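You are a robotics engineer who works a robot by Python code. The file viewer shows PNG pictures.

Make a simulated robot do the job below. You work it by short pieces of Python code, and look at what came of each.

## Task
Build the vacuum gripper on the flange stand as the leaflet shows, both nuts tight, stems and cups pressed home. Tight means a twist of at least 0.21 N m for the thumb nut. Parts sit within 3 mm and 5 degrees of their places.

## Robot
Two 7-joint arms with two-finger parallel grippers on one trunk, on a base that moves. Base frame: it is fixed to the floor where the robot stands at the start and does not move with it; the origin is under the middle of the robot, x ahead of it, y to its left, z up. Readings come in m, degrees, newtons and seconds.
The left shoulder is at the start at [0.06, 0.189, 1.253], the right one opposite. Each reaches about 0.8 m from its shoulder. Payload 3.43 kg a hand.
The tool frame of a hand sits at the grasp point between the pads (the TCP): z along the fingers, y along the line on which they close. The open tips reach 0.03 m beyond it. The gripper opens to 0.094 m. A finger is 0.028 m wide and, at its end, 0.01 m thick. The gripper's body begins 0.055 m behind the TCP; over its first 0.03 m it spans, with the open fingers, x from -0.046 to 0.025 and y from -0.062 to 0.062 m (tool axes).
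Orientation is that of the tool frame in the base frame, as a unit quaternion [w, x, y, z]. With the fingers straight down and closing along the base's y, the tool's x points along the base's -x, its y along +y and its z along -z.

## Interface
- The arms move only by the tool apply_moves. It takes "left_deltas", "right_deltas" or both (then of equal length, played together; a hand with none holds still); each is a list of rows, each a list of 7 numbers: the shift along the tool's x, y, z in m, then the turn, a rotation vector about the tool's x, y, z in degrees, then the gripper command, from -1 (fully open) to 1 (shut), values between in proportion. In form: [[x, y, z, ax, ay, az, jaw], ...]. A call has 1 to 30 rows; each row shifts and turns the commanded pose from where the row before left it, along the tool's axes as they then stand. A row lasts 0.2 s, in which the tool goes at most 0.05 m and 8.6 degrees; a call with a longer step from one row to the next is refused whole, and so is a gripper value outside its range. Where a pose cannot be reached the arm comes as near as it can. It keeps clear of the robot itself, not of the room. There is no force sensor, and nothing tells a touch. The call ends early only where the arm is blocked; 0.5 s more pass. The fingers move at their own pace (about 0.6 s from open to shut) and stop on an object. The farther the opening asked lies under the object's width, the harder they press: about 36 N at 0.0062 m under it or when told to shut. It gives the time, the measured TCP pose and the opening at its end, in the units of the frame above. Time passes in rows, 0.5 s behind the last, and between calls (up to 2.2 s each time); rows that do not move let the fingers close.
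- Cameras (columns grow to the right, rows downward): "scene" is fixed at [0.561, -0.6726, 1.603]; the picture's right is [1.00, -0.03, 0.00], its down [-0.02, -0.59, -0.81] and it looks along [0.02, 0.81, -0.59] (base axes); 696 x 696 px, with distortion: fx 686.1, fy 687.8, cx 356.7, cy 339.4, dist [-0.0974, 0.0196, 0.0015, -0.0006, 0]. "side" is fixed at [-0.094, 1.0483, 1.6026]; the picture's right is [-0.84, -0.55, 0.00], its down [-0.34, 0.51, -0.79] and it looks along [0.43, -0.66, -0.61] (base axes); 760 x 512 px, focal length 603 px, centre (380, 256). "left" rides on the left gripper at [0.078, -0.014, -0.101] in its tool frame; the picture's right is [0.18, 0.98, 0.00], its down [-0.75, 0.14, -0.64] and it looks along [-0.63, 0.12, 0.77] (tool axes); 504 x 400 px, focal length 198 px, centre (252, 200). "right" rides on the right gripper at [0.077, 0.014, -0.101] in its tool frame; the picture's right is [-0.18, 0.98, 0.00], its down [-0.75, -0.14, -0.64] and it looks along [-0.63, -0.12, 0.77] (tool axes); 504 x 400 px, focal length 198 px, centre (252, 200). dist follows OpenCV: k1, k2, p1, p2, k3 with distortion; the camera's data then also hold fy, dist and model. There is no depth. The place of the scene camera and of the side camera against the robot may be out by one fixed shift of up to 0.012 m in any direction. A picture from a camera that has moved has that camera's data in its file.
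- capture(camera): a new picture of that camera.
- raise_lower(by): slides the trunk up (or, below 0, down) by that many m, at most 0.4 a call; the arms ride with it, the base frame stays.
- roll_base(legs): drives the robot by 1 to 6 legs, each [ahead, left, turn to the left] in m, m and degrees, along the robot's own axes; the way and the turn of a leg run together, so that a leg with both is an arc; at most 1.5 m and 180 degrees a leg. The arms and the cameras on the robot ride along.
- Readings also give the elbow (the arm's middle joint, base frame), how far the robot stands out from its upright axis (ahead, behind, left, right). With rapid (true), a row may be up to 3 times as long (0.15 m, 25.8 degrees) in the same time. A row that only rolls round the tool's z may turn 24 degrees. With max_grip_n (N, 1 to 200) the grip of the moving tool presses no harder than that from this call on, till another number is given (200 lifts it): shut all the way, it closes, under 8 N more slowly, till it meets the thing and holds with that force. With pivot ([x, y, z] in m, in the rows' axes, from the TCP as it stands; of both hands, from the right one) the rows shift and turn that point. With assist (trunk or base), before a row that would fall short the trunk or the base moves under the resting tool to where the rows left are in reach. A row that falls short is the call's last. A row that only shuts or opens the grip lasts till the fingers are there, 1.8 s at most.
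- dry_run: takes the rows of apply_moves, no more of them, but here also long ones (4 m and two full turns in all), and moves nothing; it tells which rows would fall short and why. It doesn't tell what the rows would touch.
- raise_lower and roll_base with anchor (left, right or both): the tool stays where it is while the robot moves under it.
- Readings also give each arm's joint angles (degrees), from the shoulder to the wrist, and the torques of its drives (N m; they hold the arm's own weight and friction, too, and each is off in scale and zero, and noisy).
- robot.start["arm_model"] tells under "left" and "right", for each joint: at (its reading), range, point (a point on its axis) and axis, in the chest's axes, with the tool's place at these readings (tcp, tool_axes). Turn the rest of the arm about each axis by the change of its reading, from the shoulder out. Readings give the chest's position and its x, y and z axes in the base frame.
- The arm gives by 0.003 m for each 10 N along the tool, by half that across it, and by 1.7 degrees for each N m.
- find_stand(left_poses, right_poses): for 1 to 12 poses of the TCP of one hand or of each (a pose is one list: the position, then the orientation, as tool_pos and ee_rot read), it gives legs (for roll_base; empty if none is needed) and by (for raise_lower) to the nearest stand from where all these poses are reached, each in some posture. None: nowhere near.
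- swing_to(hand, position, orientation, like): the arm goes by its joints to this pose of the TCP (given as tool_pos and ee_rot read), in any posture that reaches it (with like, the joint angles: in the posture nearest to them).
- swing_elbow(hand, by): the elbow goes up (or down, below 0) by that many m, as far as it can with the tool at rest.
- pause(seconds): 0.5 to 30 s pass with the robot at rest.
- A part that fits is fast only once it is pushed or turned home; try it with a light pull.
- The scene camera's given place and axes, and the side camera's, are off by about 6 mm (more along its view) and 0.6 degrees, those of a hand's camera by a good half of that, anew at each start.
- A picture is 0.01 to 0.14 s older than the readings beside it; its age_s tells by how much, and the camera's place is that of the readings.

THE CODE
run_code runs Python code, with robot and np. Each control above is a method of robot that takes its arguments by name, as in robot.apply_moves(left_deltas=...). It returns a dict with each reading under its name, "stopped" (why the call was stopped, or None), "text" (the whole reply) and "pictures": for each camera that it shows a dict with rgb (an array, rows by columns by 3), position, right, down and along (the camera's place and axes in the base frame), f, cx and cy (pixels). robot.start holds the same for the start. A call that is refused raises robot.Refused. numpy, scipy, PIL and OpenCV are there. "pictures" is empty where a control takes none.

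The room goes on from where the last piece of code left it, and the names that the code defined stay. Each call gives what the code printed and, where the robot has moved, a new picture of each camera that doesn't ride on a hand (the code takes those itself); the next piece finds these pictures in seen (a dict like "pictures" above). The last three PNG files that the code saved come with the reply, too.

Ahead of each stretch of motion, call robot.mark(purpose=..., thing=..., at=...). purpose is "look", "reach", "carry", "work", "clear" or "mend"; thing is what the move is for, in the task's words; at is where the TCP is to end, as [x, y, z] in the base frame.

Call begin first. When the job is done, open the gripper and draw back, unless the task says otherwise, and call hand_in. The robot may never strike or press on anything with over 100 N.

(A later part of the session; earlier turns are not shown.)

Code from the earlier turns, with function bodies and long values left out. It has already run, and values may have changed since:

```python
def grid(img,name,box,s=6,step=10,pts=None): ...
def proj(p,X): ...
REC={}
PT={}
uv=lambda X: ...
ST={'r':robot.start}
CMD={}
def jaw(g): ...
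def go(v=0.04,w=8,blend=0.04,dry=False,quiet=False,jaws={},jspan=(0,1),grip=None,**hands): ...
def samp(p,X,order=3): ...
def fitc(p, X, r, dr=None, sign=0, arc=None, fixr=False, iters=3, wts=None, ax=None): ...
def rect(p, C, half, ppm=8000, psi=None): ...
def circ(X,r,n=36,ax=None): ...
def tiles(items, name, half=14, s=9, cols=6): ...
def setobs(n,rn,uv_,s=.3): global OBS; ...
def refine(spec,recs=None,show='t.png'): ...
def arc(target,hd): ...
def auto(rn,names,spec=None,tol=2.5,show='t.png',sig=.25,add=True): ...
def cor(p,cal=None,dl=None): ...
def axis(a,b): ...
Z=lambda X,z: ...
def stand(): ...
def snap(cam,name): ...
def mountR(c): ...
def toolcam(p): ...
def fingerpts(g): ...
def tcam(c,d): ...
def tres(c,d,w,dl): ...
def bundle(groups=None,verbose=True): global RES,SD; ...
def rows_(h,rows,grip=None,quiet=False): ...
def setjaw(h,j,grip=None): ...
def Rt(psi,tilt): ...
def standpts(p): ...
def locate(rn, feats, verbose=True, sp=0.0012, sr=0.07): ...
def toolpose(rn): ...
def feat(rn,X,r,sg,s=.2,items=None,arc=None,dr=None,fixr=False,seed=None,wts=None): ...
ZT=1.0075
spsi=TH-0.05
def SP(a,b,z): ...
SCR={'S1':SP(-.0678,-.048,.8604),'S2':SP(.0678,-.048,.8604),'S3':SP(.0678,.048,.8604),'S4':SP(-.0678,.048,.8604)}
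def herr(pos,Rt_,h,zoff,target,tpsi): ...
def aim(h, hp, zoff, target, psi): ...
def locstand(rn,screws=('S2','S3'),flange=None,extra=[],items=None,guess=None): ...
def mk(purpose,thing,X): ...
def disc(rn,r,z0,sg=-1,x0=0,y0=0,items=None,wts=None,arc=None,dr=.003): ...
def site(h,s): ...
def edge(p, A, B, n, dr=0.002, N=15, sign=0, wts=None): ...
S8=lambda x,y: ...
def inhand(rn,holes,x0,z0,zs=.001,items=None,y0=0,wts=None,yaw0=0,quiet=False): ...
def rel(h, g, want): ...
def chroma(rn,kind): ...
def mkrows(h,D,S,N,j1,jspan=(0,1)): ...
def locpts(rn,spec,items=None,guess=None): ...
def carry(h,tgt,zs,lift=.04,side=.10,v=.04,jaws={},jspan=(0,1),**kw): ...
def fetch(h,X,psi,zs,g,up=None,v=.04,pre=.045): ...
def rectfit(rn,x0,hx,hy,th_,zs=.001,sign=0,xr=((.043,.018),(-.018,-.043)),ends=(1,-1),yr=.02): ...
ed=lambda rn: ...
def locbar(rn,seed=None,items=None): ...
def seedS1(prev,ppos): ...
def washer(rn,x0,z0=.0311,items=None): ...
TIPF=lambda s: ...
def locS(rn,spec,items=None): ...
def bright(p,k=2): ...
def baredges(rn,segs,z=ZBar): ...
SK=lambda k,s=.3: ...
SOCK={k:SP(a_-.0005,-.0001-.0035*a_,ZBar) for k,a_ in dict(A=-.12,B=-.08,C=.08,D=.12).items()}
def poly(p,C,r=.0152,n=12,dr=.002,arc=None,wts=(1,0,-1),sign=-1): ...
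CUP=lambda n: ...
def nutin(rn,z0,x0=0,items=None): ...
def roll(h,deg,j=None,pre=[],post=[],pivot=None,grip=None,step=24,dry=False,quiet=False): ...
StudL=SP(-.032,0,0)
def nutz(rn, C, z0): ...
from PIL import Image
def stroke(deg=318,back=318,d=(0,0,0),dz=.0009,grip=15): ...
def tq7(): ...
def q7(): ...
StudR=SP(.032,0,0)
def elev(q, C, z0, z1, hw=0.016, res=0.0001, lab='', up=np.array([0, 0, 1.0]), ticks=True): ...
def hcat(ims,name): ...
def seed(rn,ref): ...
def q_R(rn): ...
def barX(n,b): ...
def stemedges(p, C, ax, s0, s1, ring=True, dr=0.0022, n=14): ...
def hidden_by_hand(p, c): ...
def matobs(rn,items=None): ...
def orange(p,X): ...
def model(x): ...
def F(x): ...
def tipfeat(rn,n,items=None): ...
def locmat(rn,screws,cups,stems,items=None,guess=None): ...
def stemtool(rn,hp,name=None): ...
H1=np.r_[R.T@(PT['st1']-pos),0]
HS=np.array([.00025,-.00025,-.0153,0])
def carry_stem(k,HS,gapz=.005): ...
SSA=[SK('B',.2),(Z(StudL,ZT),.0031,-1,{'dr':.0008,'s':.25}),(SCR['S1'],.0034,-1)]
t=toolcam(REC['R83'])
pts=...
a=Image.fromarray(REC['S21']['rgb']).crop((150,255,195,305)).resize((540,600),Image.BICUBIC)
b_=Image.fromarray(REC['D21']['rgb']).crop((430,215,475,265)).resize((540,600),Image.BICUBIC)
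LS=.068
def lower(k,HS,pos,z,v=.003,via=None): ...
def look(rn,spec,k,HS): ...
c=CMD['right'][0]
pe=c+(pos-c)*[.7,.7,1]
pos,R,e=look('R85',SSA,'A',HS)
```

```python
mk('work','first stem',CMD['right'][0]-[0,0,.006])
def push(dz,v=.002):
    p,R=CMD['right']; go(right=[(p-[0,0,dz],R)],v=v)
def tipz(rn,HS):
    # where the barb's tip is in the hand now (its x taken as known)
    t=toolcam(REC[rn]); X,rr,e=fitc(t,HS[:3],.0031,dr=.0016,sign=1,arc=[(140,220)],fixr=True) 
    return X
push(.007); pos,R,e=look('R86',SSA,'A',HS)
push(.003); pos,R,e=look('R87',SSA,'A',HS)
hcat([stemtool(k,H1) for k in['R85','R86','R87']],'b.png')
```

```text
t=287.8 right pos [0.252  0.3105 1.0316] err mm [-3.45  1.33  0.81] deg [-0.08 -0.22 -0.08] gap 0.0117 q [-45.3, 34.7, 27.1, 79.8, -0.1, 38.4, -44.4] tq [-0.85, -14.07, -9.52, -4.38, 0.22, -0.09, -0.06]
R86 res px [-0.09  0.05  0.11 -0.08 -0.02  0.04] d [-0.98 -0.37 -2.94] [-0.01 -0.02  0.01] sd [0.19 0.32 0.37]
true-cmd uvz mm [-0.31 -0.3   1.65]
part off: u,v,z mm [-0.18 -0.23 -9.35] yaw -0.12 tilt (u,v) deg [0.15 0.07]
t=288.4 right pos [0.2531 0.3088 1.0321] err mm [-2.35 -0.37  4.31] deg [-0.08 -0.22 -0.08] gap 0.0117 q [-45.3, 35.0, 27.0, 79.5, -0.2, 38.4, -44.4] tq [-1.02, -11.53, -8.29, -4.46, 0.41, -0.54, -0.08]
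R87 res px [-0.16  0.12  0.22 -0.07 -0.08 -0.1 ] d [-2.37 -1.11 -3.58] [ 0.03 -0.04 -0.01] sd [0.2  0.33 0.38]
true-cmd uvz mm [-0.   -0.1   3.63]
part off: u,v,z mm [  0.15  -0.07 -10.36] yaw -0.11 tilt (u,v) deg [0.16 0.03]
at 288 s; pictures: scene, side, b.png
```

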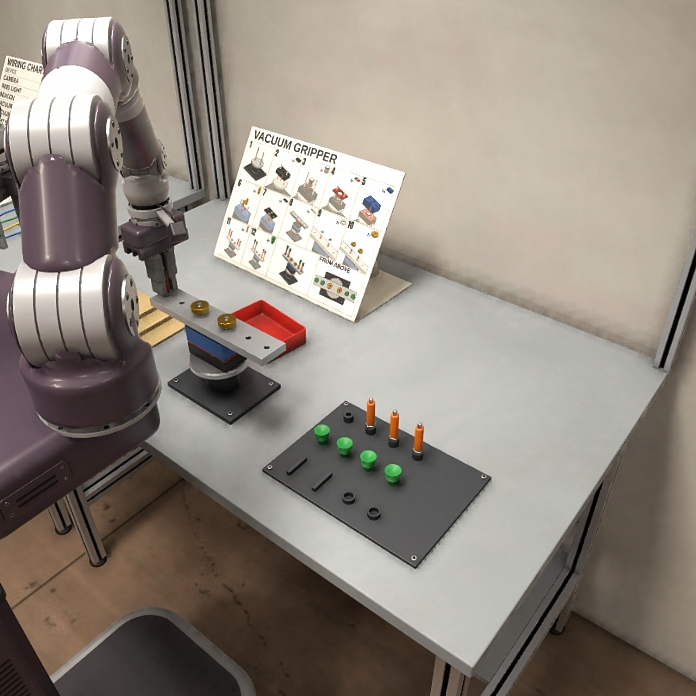

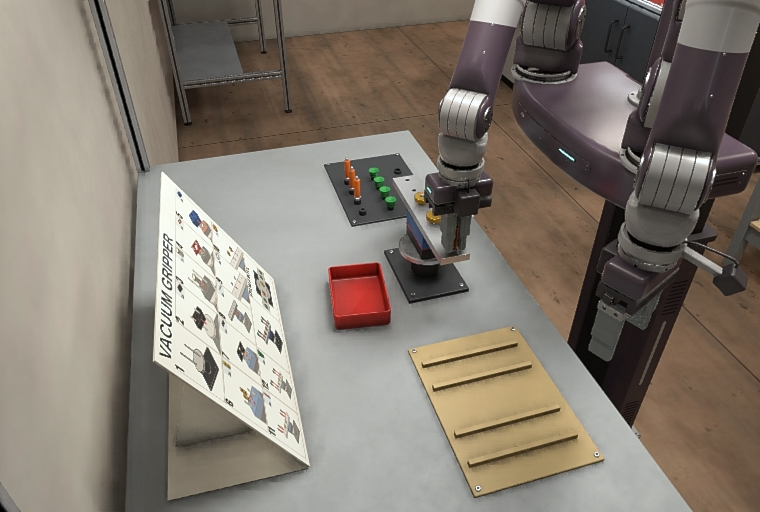

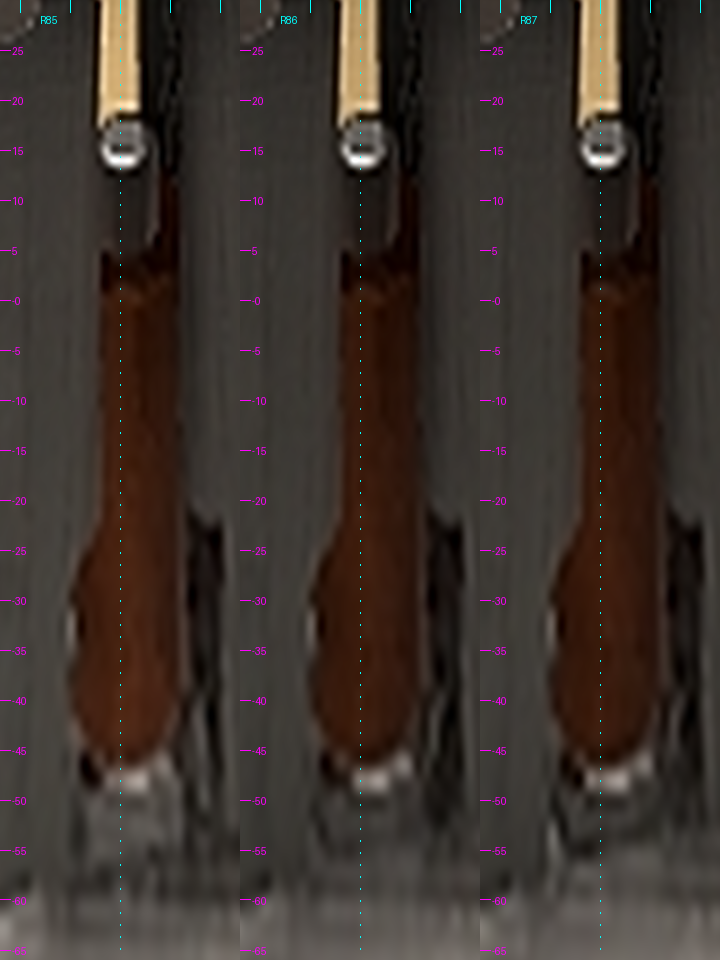

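```python
push(.0045); pos,R,e=look('R88',SSA,'A',HS)
hcat([stemtool(k,H1) for k in['R85','R87','R88']],'b.png')
snap('scene','S22'); snap('side','D22')
a=Image.fromarray(REC['S22']['rgb']).crop((150,255,195,305)).resize((540,600),Image.BICUBIC);b_=Image.fromarray(REC['D22']['rgb']).crop((430,215,475,265)).resize((540,600),Image.BICUBIC);hcat([a,b_],'c.png')
```

```text
t=289.4 right pos [0.2531 0.3087 1.0321] err mm [-2.35 -0.47  8.81] deg [ 0.03 -0.25 -0.08] gap 0.0117 q [-45.2, 35.3, 26.9, 79.3, -0.2, 38.6, -44.4] tq [-2.02, -6.63, -4.82, -2.93, 0.44, -0.97, 0.02]
R88 res px [-0.17  0.12  0.23 -0.08 -0.08 -0.08] d [-2.37 -1.12 -3.62] [ 0.02 -0.05 -0.01] sd [0.2  0.33 0.38]
true-cmd uvz mm [ 0.   -0.13  8.19]
part off: u,v,z mm [  0.14  -0.06 -10.31] yaw -0.12 tilt (u,v) deg [0.15 0.08]
at 289 s; pictures: scene, side, b.png, c.png
```

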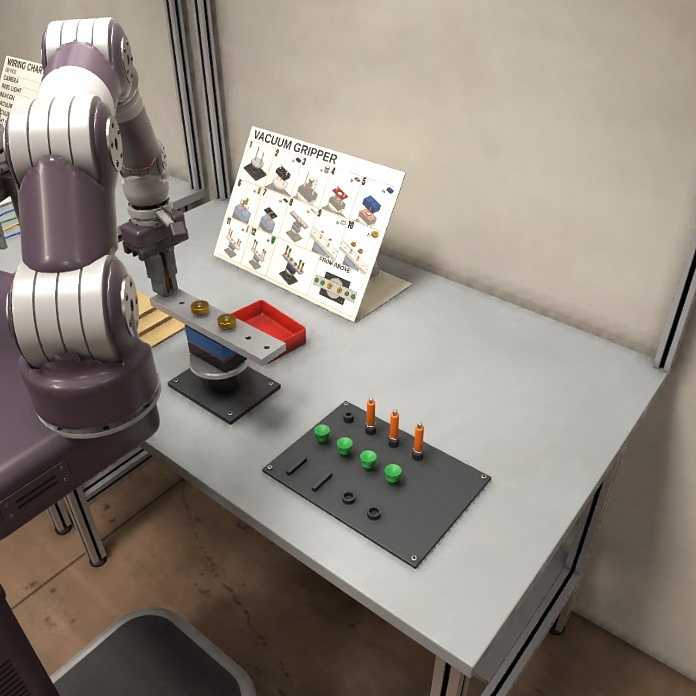

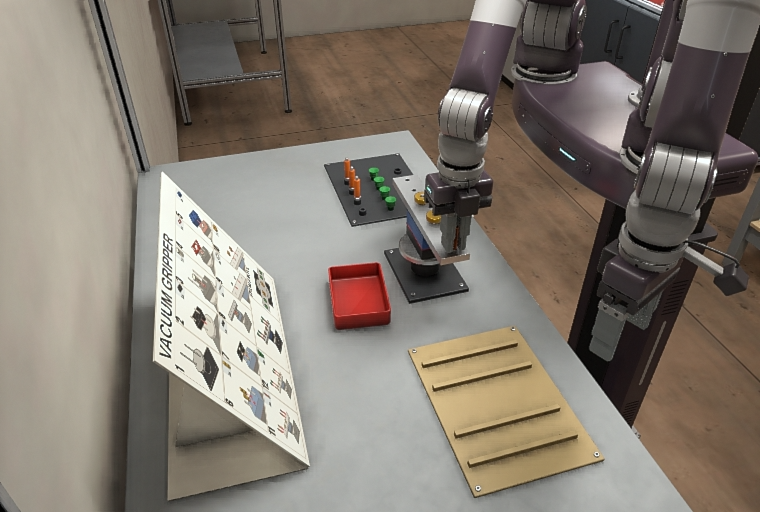

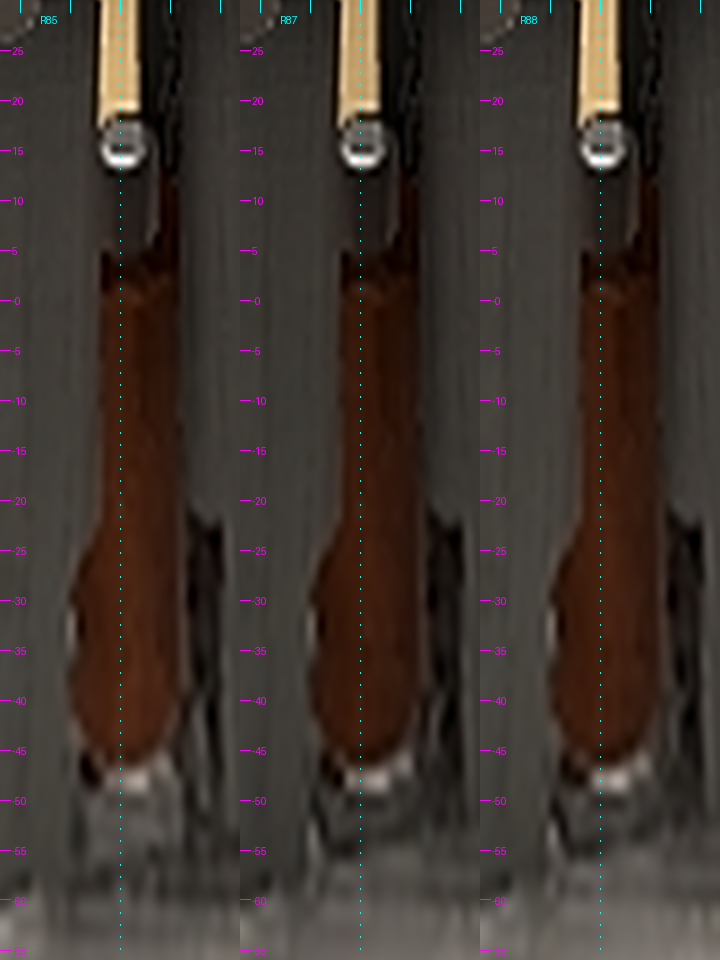

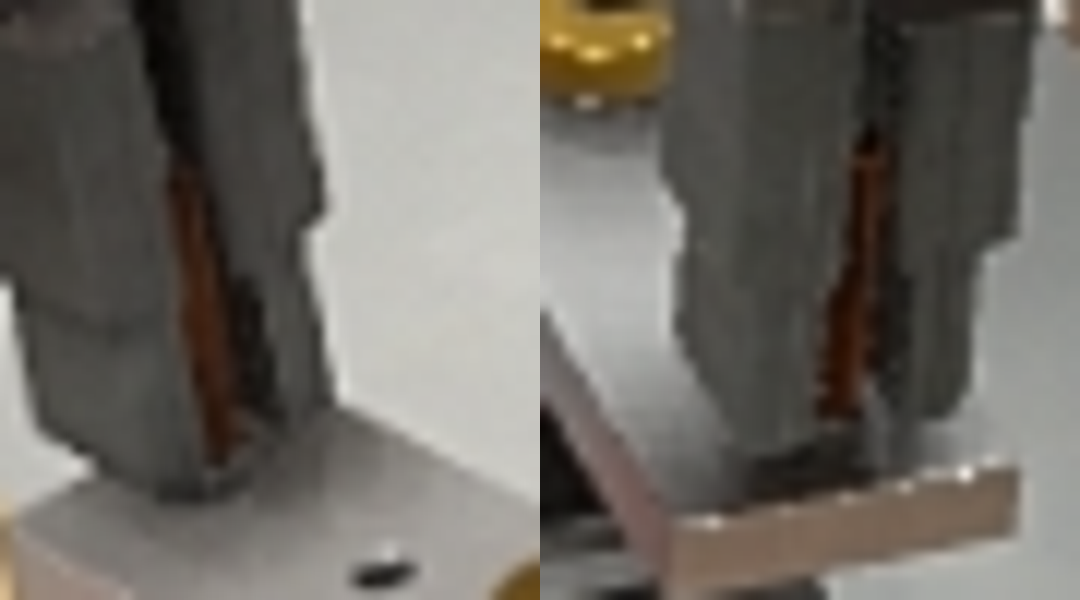

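```python
push(-.0096,v=.004); pos,R,e=look('R89',SSA,'A',HS)
hcat([stemtool(k,H1) for k in['R85','R88','R89']],'b.png')
```

```text
t=290.4 right pos [0.2531 0.3088 1.0321] err mm [-2.35 -0.37 -0.79] deg [-0.15 -0.07 -0.08] gap 0.0117 q [-45.2, 34.8, 27.1, 79.7, -0.1, 38.4, -44.4] tq [-0.97, -16.46, -11.41, -5.4, 0.27, -0.08, -0.09]
R89 res px [-0.15  0.15  0.24 -0.07 -0.13 -0.13] d [-2.35 -1.08 -3.57] [ 0.03 -0.05 -0.02] sd [0.21 0.34 0.39]
true-cmd uvz mm [-0.01 -0.05 -1.47]
part off: u,v,z mm [  0.15  -0.07 -10.37] yaw -0.11 tilt (u,v) deg [ 0.17 -0.02]
at 290 s; pictures: scene, side, b.png
```

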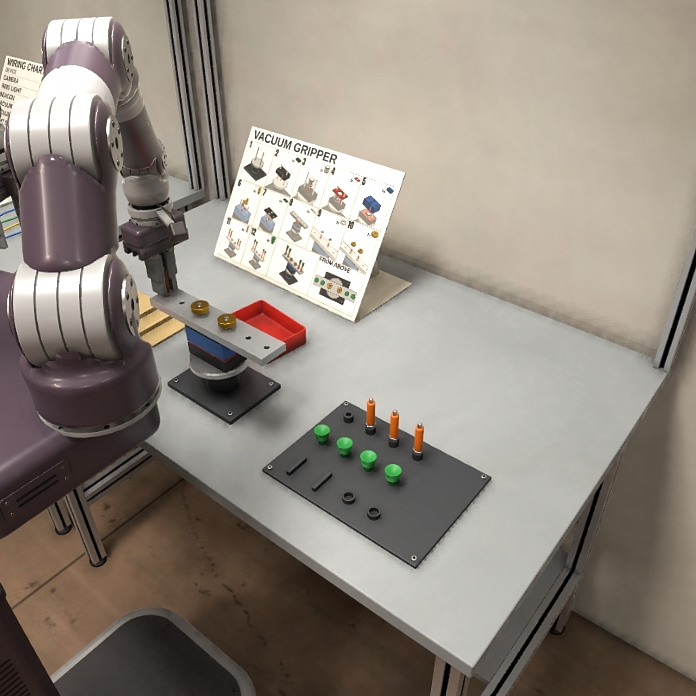

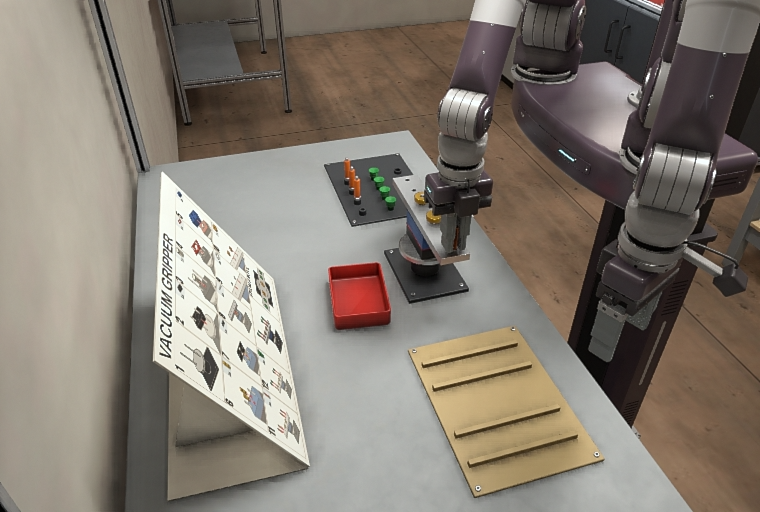

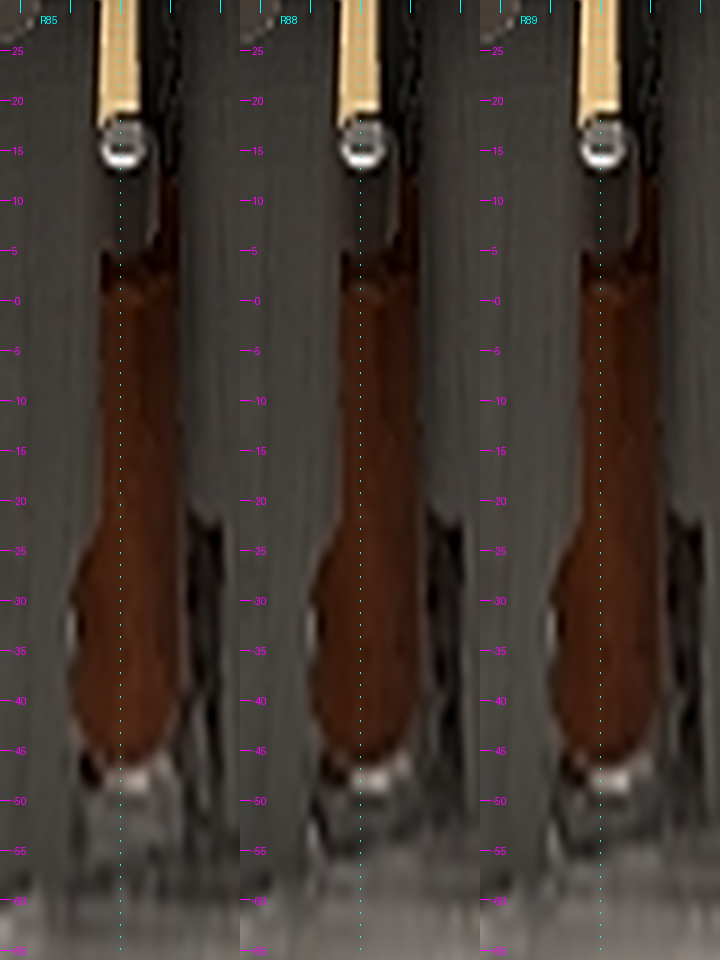

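```python
TIPS={}; TIPS['A']=pos+R@HS[:3]; print('tip A',uv(TIPS['A']))
ORD={'st1':'first','st2':'second','st3':'third','st4':'fourth'}
def to_stem(prev,n,zs=1.072):
    p,R=CMD['right']
    mk('clear',prev,p+[0,0,.035])
    rows_('right',[[0,0,0,0,0,0,jaw(.032)]],quiet=True)
    site('right','mat'); p,R=CMD['right']
    tg=aim('right',np.array([-.0005,-.0002,-.015,0]),0,PT[n],spsi)
    mk('reach',ORD[n]+' stem',tg[0])
    G=tg[0]; R2=tg[1]; d=G-p; d[2]=0; L=np.linalg.norm(d)
    go(right=[(Z(p,zs),R2),(Z(G-d/L*min(.05,.2*L),zs),R2),(Z(G,.985),R2),(G+[0,0,.010],R2)],v=.04,blend=.025)
    return tg
tg=to_stem('first stem','st2')
snap('right','R90')
it=[];pos,R=locmat('R90',['M1'],['c1','c2','c3'],['st2','st3','st4'],it)
print('stem in tool',np.round(R.T@(PT['st2']-pos)*1000,2))
tiles(it,'a.png',half=24,s=4,cols=7)
```

```text
tip A [0.0007 0.4013 1.0467]
t=295.1 right pos [0.5952 0.1112 0.9171] err mm [-1.59  0.82  0.41] deg [-0.04 -0.11 -0.08] gap 0.0313 q [11.5, 41.0, 37.9, 83.2, -0.2, 17.8, -101.1] tq [-0.97, -14.0, -8.67, -3.4, 0.1, -0.07, 0.0]
R90 res px [ 0.11 -0.1   0.13  0.3   0.05  0.18  0.24  0.19 -0.07 -0.25 -0.27 -0.76 -0.04  0.2 ] d [-0.59 -1.19  0.03] [-0.03  0.12  0.04] sd [0.15 0.2  0.16]
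true-cmd uvz mm [-0.29 -0.12 -0.26]
stem in tool [-0.2  -0.32 -5.26]
at 295 s; pictures: scene, side, a.png
```

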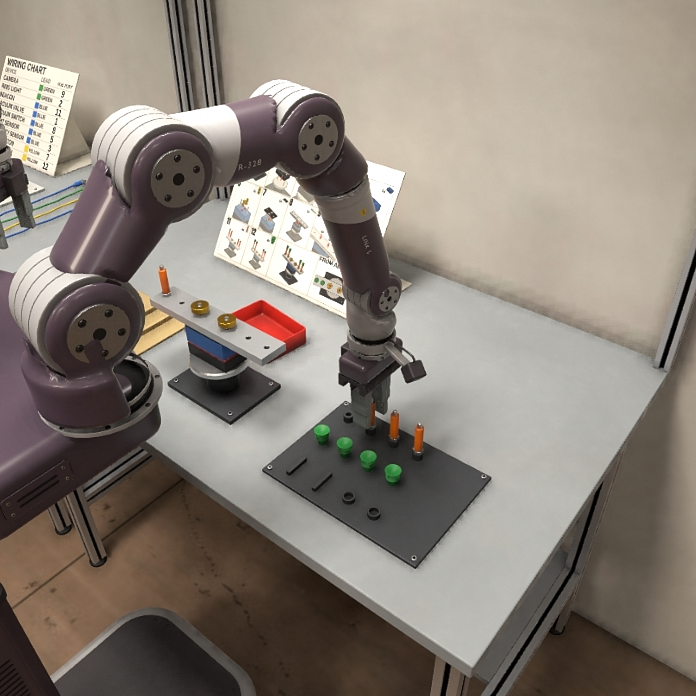

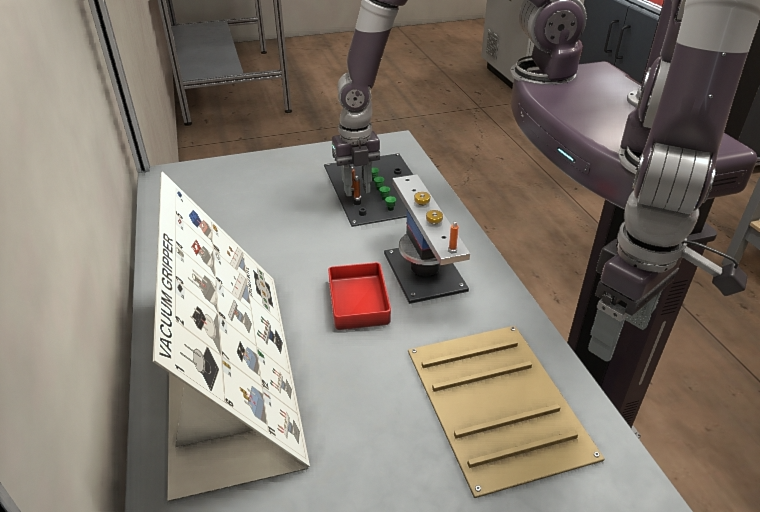

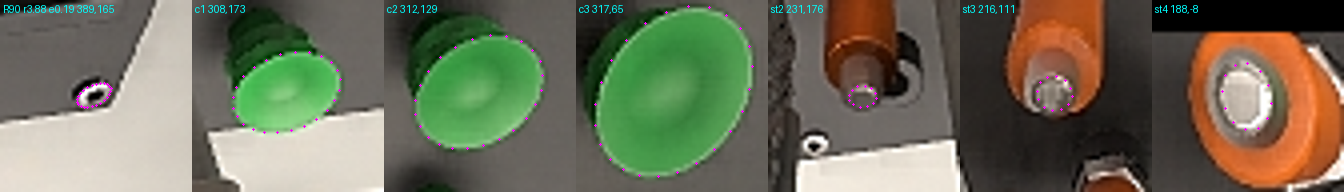

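```python
def grab_stem(rn,n,tg,pos,screws,cups,stems,gain=.7):
    c=CMD['right'][0]; CMD['right']=(c+(pos-c)*[gain,gain,1],CMD['right'][1])
    go(right=[tg],v=.008,quiet=True)
    rows_('right',[[0,0,0,0,0,0,1]],grip=200)
    snap('right',rn); it=[]; pos,R=locmat(rn,screws,cups,stems,it)
    H=np.r_[R.T@(PT[n]-pos),0]; print('stem in tool',np.round(H*1000,2))
    hcat([stemtool('R82',H1),stemtool(rn,H+[0,H1[1]-H[1],0,0])],'a.png'); return H
H2=grab_stem('R91','st2',tg,pos,['M1'],['c1','c2','c3'],['st3','st4'])
```

```text
t=296.7 right pos [0.5959 0.1103 0.9066] err mm [-0.89 -0.08 -0.09] deg [-0.11  0.04 -0.08] gap 0.0115 q [11.7, 42.8, 38.1, 82.0, -0.3, 17.2, -101.2] tq [-0.88, -14.55, -8.59, -3.12, 0.12, -0.03, -0.02]
R91 res px [-0.23  0.04  0.08  0.21  0.15 -0.06  0.24  0.05  0.05 -0.31 -0.15  0.08] d [-1.24 -0.52 -1.56] [-0.01 -0.03  0.04] sd [0.13 0.18 0.15]
true-cmd uvz mm [ 0.87 -0.29 -0.29]
stem in tool [ -1.36  -0.47 -15.3    0.  ]
at 297 s; pictures: scene, side, a.png
```

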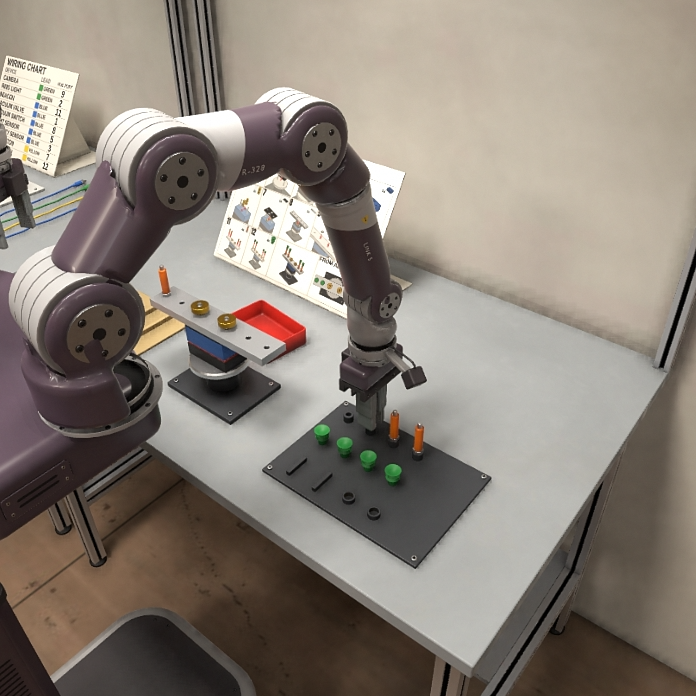

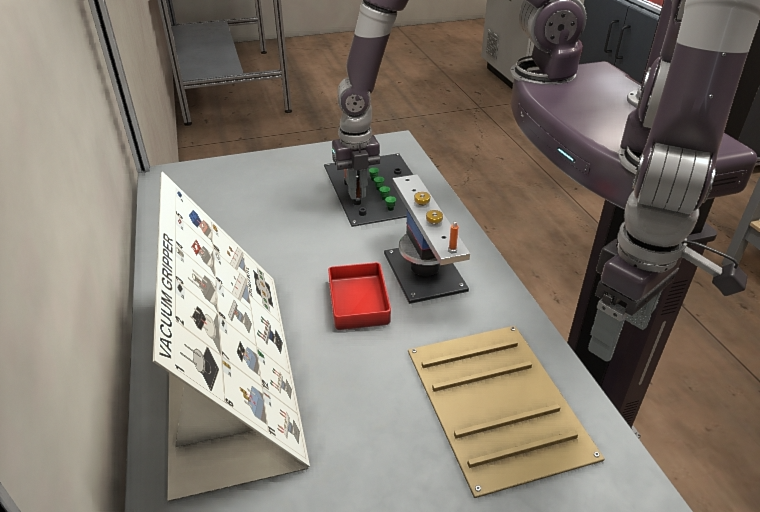

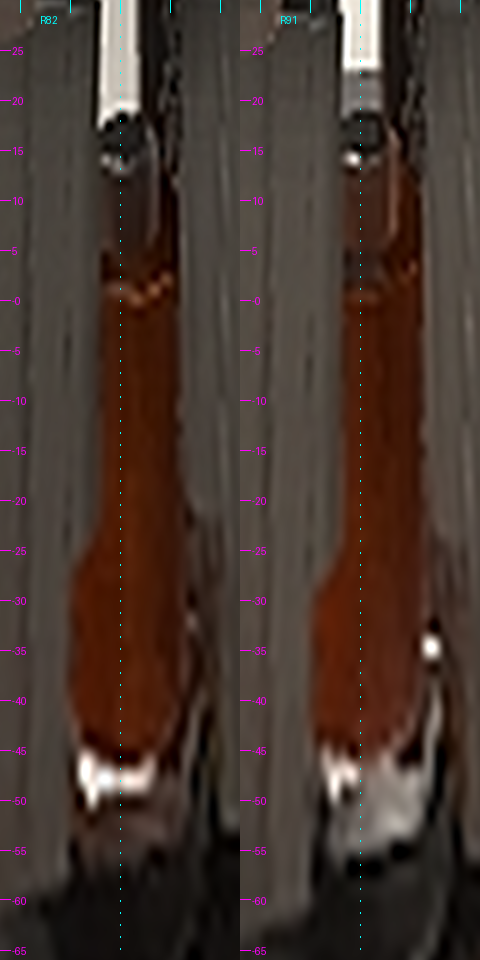

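```python
HS=np.array([H2[0],-.0003,H2[2],0])
carry_stem('B',HS,.006)
TL=(Z(StudL,ZT),.0031,-1,{'dr':.0008,'s':.2}); TR=(Z(StudR,ZT),.0031,-1,{'dr':.0008,'s':.2})
SKF=lambda k:(SOCK[k],.0046,1,dict(dr=.0012,s=.25,fixr=True,arc=[(spsi-80,spsi+80)]))
SSB=[TL,TR,(SCR['S1'],.0034,-1),SKF('B')]
snap('right','R92'); it=[]
pos,R=locpts('R92',SSB,it)
e,dy=herr(pos,R,HS,LS,SOCK['B'],spsi)
tiles(it,'a.png',half=14,s=7)
Image.fromarray(REC['R92']['rgb']).resize((1008,800),Image.BICUBIC).save('b.png')
def sockview(rn,k,HS,name):
    t=toolcam(REC[rn]); grid(REC[rn],name,(232,138,278,220),s=9,pts=np.vstack([proj(cor(REC[rn]),circ(SOCK[k],.0046,24)),proj(t,circ(HS[:3]+[0,0,.0517],.0063,24)),proj(t,circ(HS[:3],.00225,12))]))
sockview('R92','B',HS,'c.png')
```

```text
t=300.9 right pos [0.2838 0.2834 1.0479] err mm [-3.47  0.86  0.11] deg [-0.11  0.04 -0.08] gap 0.0115 q [-41.4, 27.7, 29.3, 86.7, -0.1, 36.3, -48.4] tq [-0.29, -14.05, -9.63, -4.31, 0.13, -0.05, -0.06]
R92 res px [ 0.01  0.01  0.16 -0.   -0.22 -0.04] d [-2.44 -1.32 -1.84] [0.01 0.01 0.02] sd [0.22 0.38 0.76]
true-cmd uvz mm [-1.75 -0.61 -0.98]
part off: u,v,z mm [-1.65 -0.61  5.02] yaw -0.11 tilt (u,v) deg [ 0.12 -0.  ]
at 301 s; pictures: scene, side, a.png, b.png, c.png
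```

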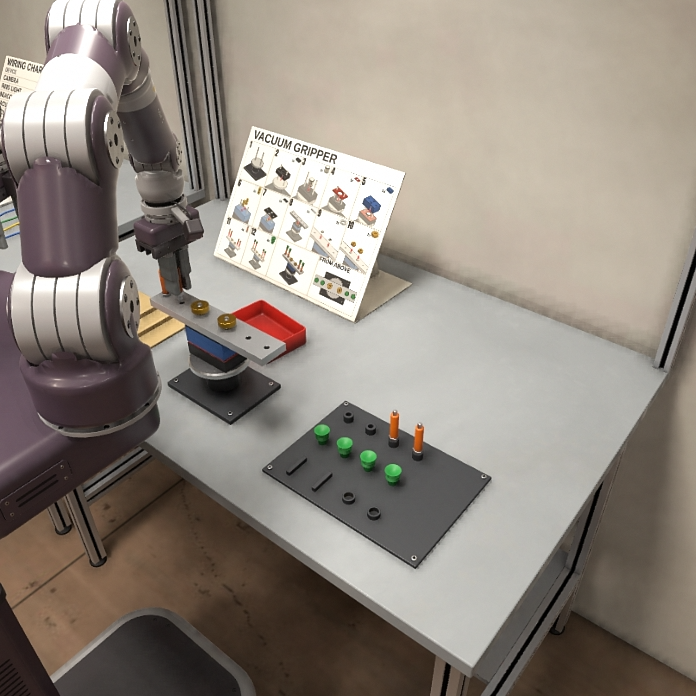

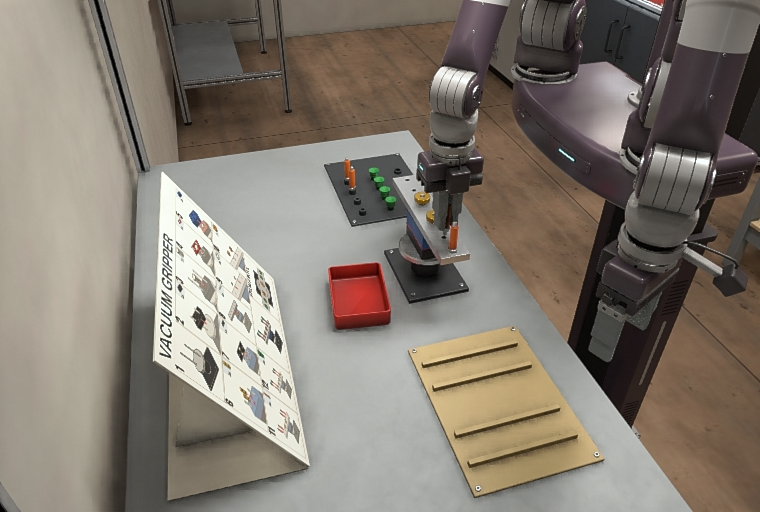

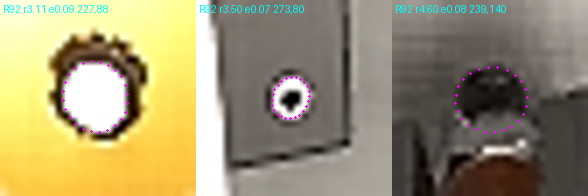

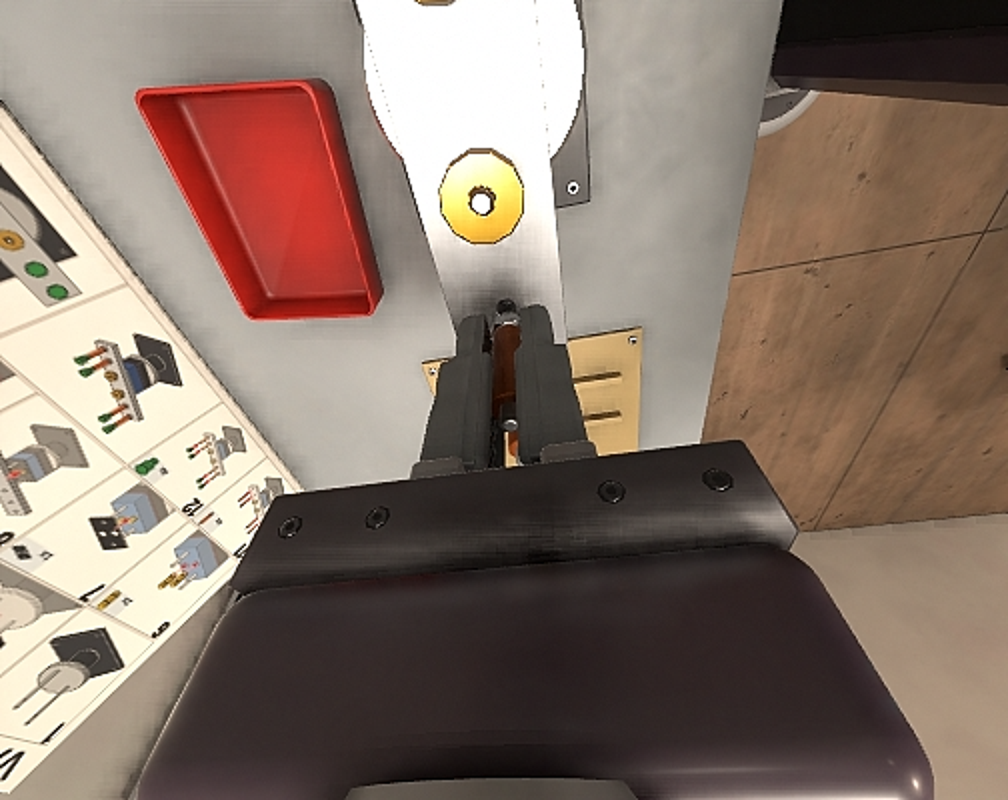

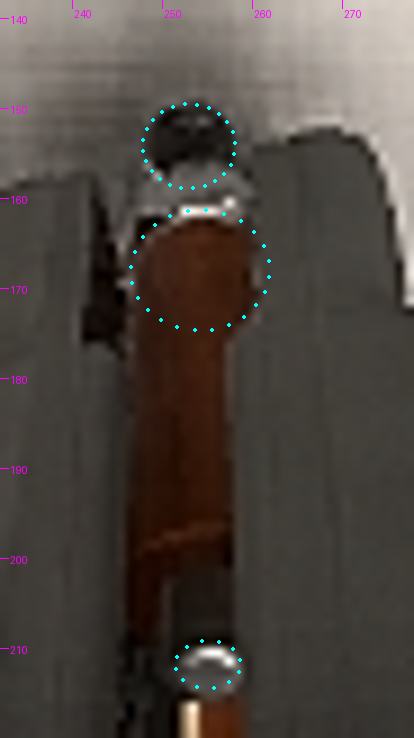

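```python
RN=[92]
def nx():
    RN[0]+=1; return f'R{RN[0]}'
def seat_stem(k,HS,pos,spec,name):
    c=CMD['right'][0]
    lower(k,HS,c+(pos-c)*[.8,.8,1],.0015,via=.0035)
    rn=nx(); pos,R,e=look(rn,spec,k,HS); sockview(rn,k,HS,'a.png')
    if np.linalg.norm(e[:2])>.0012: print('not centred'); return
    c=CMD['right'][0]
    lower(k,HS,c+(pos-c)*[.7,.7,1],-.004,v=.002,via=.0005)
    return press_stem(k,HS,spec,name)
def press_stem(k,HS,spec,name):
    t2=ST['r']['right_joint torques'][1]
    r0=nx(); pos,R,e=look(r0,spec,k,HS)
    if e[2]>-.0029: print('not in'); return
    mk('work',name,CMD['right'][0]-[0,0,.0063])
    push(.0135,v=.003); r1=nx(); pos,R,e=look(r1,spec,k,HS)
    if e[2]>-.0096: print('not home'); return
    over=(pos-CMD['right'][0])[2]
    push(-(over+.0015),v=.004); r2=nx(); pos,R,e2=look(r2,spec,k,HS)
    print('moved by the pull mm',round((e2[2]-e[2])*1000,2),'j2 torque free',t2,'pulling',ST['r']['right_joint torques'][1])
    hcat([stemtool(q,HS) for q in[r0,r1,r2]],'b.png')
    TIPS[k]=pos+R@HS[:3]; print('tip',k,uv(TIPS[k]))
SSB2=[TL,(SCR['S1'],.0034,-1),(Z(StudL,ZT-.0037),.0142,1,dict(dr=.0015,s=.25,wts=(-1,-1,2)))]
pb,Rb=locpts('R92',SSB2,guess=(pos,R)); print(uv(pb-pos)*1000)
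Wp={k:v for k,v in PT.items() if k[0] not in 'sMc'}; print(Wp.keys())
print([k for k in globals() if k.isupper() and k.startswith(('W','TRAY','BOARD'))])
```

```text
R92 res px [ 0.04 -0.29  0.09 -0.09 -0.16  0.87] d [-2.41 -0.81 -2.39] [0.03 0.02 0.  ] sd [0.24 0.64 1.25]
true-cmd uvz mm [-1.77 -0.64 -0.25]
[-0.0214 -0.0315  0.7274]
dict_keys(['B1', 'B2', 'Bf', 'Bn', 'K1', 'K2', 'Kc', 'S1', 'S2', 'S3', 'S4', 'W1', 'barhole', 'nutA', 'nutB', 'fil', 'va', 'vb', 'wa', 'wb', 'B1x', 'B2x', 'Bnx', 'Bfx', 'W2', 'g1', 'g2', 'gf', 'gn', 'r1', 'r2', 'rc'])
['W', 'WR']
at 301 s; pictures: none, as the robot has not moved
```

```python
p=cor(REC['R92']); print({n:proj(p,PT[n]) for n in['W1','W2']})
p3=cor(REC['R88'])
WS=[]
for n in['W1','W2']:
    c=proj(p,PT[n])
    if 0<c[0]<504 and 0<c[1]<240: WS.append((n,.0035,-1,dict(dr=.002,s=.25,wts=(0,0,1))))
it=[];pos,R=locpts('R92',SSB+WS,it,guess=(pos,R)); tiles(it,'c.png',half=14,s=7)
e,dy=herr(pos,R,HS,LS,SOCK['B'],spsi)
```

```text
{'W1': array([216.2389, 186.1774]), 'W2': array([316.6664, 170.473 ])}
R92 res px [ 0.    0.03  0.14  0.04 -0.2  -0.   -0.18 -0.6   0.2   0.16] d [-2.48 -1.3  -1.73] [0.04 0.01 0.06] sd [0.22 0.34 0.6 ]
true-cmd uvz mm [-1.78 -0.56 -1.09]
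part off: u,v,z mm [-1.65 -0.58  4.91] yaw -0.14 tilt (u,v) deg [ 0.14 -0.03]
at 301 s; pictures: c.png
```

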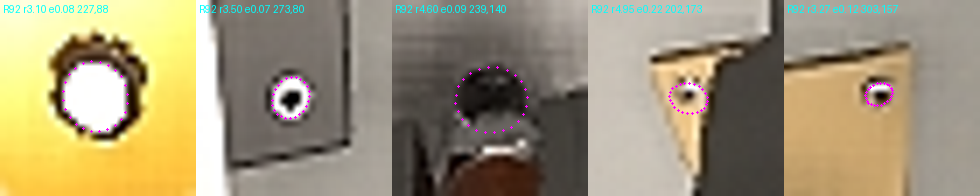

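```python
SSB3=[TL,(SCR['S1'],.0034,-1),WS[1],(Z(StudL,ZT-.0037),.0142,1,dict(dr=.0015,s=.4,wts=(-1,-1,2)))]
SSB3=SSB3[:3]
seat_stem('B',HS,pos,SSB3,'second stem')
```

```text
t=301.6 right pos [0.2858 0.2841 1.0446] err mm [-1.47  1.56  1.31] deg [-0.11  0.04 -0.08] gap 0.0115 q [-41.0, 28.0, 29.6, 86.7, 0.0, 35.8, -48.8] tq [-0.84, -14.0, -9.61, -4.28, 0.11, -0.06, -0.02]
R93 res px [ 0.   -0.06  0.05  0.03 -0.12  0.13] d [-0.34 -1.67 -1.43] [-0.02 -0.02  0.02] sd [0.23 0.46 0.85]
true-cmd uvz mm [0.57 0.85 1.  ]
part off: u,v,z mm [0.72 0.78 2.49] yaw -0.06 tilt (u,v) deg [ 0.17 -0.08]
t=303.1 right pos [0.2843 0.2828 1.0372] err mm [-2.97  0.26 -0.59] deg [-0.11  0.04 -0.08] gap 0.0115 q [-41.1, 28.6, 30.0, 86.5, 0.0, 34.8, -48.7] tq [-1.06, -13.8, -9.35, -3.98, 0.06, 0.14, 0.0]
R94 res px [-0.   -0.08 -0.05  0.09  0.07  0.1 ] d [-1.51 -2.18 -2.15] [-0.03 -0.01  0.01] sd [0.22 0.44 0.83]
true-cmd uvz mm [ 0.16 -0.15 -0.52]
part off: u,v,z mm [ 0.27 -0.21 -4.53] yaw -0.09 tilt (u,v) deg [ 0.13 -0.07]
t=304.8 right pos [0.2832 0.2839 1.0293] err mm [-4.07  1.36  5.01] deg [ 0.07 -0.15 -0.08] gap 0.0115 q [-41.1, 29.8, 30.3, 85.9, -0.1, 34.0, -48.6] tq [-2.01, -8.16, -5.28, -2.26, 0.48, -0.09, -0.01]
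R95 res px [-0.08  0.05  0.78  0.01 -1.14 -0.4 ] d [-2.37 -4.64  3.74] [ 0.07 -0.01  0.02] sd [0.21 0.59 1.27]
true-cmd uvz mm [-1.56  0.57  0.58]
part off: u,v,z mm [ -1.44   0.59 -16.92] yaw -0.16 tilt (u,v) deg [0.14 0.02]
t=305.2 right pos [0.2833 0.2839 1.0292] err mm [-3.97  1.36  2.83] deg [ 0.    0.   -0.08] gap 0.0115 q [-41.1, 29.7, 30.3, 85.9, 0.0, 34.0, -48.7] tq [-0.08, -9.52, -5.74, -2.52, -0.01, -0.2, -0.01]
R96 res px [ 0.03 -0.01 -0.11 -0.03  0.06  0.05] d [-2.15 -2.76 -0.66] [ 0.01 -0.02 -0.01] sd [0.21 0.4  0.79]
true-cmd uvz mm [-0.31  0.14  3.13]
part off: u,v,z mm [ -0.28   0.15 -12.3 ] yaw -0.11 tilt (u,v) deg [0.03 0.01]
moved by the pull mm 4.63 j2 torque free -13.8 pulling -9.52
tip B [0.0403 0.4012 1.0448]
at 305 s; pictures: scene, side, a.png, b.png
```

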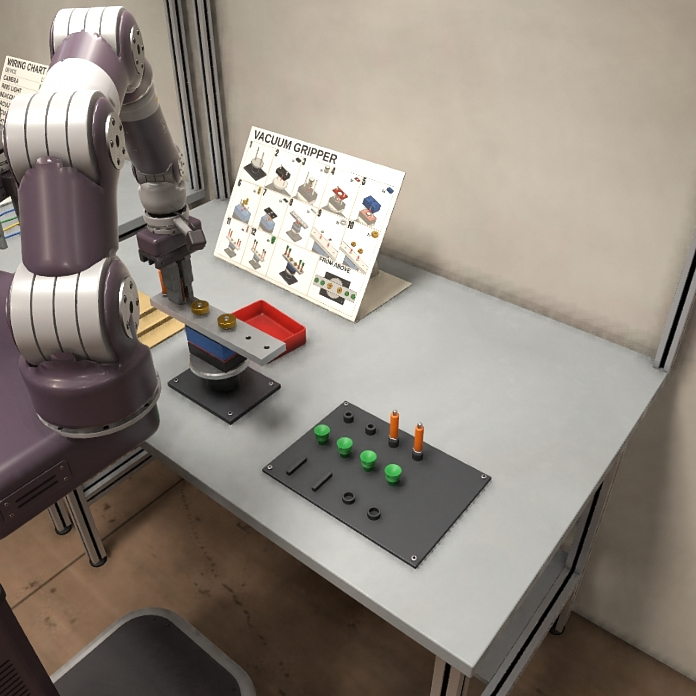

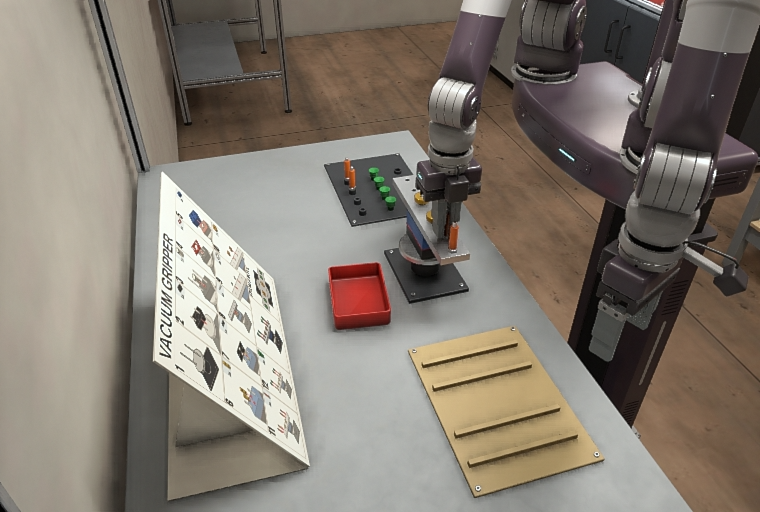

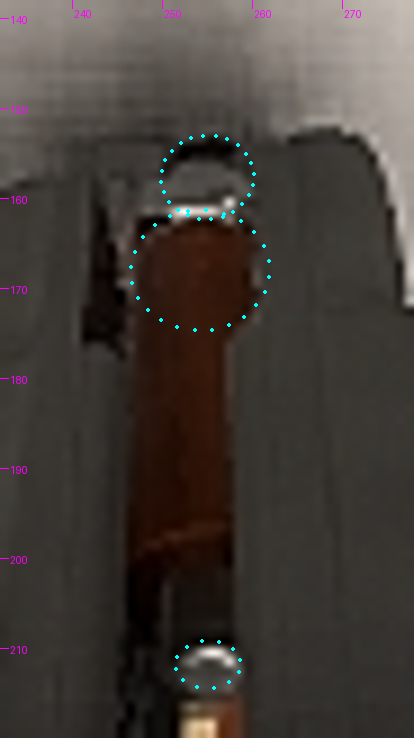

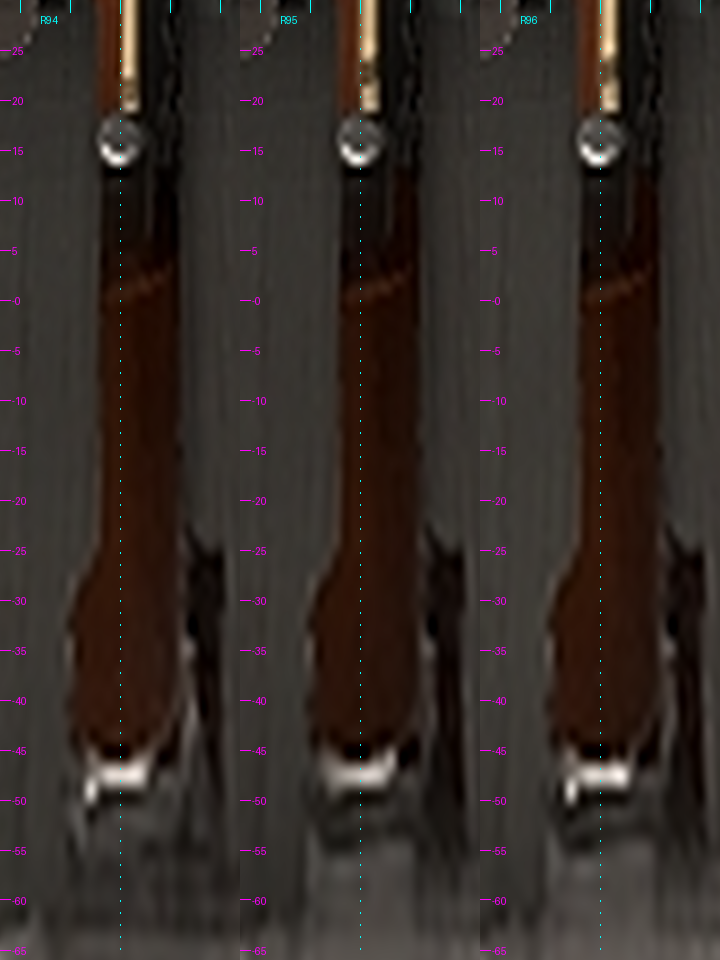

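```python
pz=pos=None
pos96,R96_=toolpose('R96')
push(-.0052,v=.004)
snap('right','R97'); RN[0]=97
def refit(rn,spec,g):
    for i in range(2): g=locpts(rn,spec,guess=g)
    return g
for rn in ['R95','R96','R97']:
    pos,R=refit(rn,SSB3,(pos96,R96_)); e,dy=herr(pos,R,HS,LS,SOCK['B'],spsi)
    p=cor(REC[rn]); X2,r_,ph,e2=poly(p,Z(StudL,ZT-.0037),r=.014,dr=.0018,wts=(1,1,-2)); print('nut r',round(r_*1000,3),np.round(uv(X2-Z(StudL,ZT-.0037))*1000,2))
for rn in ['R70','R77','R83','R89','R92','R93','R94']:
    p=cor(REC[rn]); X2,r_,ph,e2=poly(p,Z(StudL,ZT-.0037),r=.014,dr=.0018,wts=(1,1,-2)); print(rn,'nut r',round(r_*1000,3),np.round(uv(X2-Z(StudL,ZT-.0037))*1000,2))
Image.fromarray(REC['R97']['rgb']).resize((1008,800),Image.BICUBIC).save('b.png')
```

```text
t=305.8 right pos [0.2832 0.284  1.0293] err mm [-4.07  1.46 -2.27] deg [-0.15 -0.07 -0.08] gap 0.0115 q [-41.2, 29.4, 30.3, 86.2, -0.1, 34.0, -48.6] tq [-0.98, -15.11, -10.12, -4.21, 0.12, 0.3, 0.02]
R95 res px [-0.04 -0.01  0.03  0.08  0.07 -0.18] d [-2.22 -3.04 -0.17] [ 0.01  0.01 -0.01] sd [0.21 0.4  0.8 ]
true-cmd uvz mm [-0.46  0.14 -2.58]
R95 res px [-0.04 -0.01  0.03  0.08  0.07 -0.18] d [-2.22 -3.04 -0.17] [ 0.01  0.01 -0.01] sd [0.21 0.4  0.8 ]
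true-cmd uvz mm [-0.46  0.14 -2.59]
part off: u,v,z mm [ -0.39   0.17 -12.81] yaw -0.12 tilt (u,v) deg [0.08 0.03]
nut r 13.525 [-0.5   0.04  0.  ]
R96 res px [ 0.03 -0.01 -0.11 -0.03  0.06  0.04] d [-2.15 -2.77 -0.65] [ 0.01 -0.02 -0.01] sd [0.21 0.4  0.78]
true-cmd uvz mm [-0.31  0.14 -2.09]
R96 res px [ 0.03 -0.01 -0.11 -0.03  0.06  0.04] d [-2.15 -2.77 -0.64] [ 0.01 -0.02 -0.01] sd [0.21 0.4  0.78]
true-cmd uvz mm [-0.31  0.14 -2.1 ]
part off: u,v,z mm [ -0.29   0.15 -12.32] yaw -0.11 tilt (u,v) deg [0.03 0.01]
nut r 14.043 [ 0.17 -0.03  0.  ]
R97 res px [ 0.03 -0.06 -0.2   0.04  0.19  0.14] d [-3.33 -1.53 -1.54] [-0.04 -0.02 -0.01] sd [0.21 0.42 0.82]
true-cmd uvz mm [-0.22  0.18 -1.63]
R97 res px [ 0.03 -0.06 -0.2   0.04  0.19  0.14] d [-3.33 -1.53 -1.54] [-0.04 -0.02 -0.01] sd [0.21 0.42 0.82]
true-cmd uvz mm [-0.22  0.18 -1.62]
part off: u,v,z mm [ -0.13   0.1  -11.84] yaw -0.15 tilt (u,v) deg [ 0.1  -0.09]
nut r 14.055 [ 0.13 -0.06  0.  ]
R70 nut r 13.994 [-0.78 -0.07  0.  ]
R77 nut r 14.319 [-0.37 -0.47  0.  ]
R83 nut r 14.59 [0.04 0.07 0.  ]
R89 nut r 14.586 [0.18 0.09 0.  ]
R92 nut r 14.327 [ 0.6  -0.16  0.  ]
R93 nut r 14.157 [0.2  0.08 0.  ]
R94 nut r 14.124 [0.13 0.04 0.  ]
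at 306 s; pictures: scene, side, b.png
```

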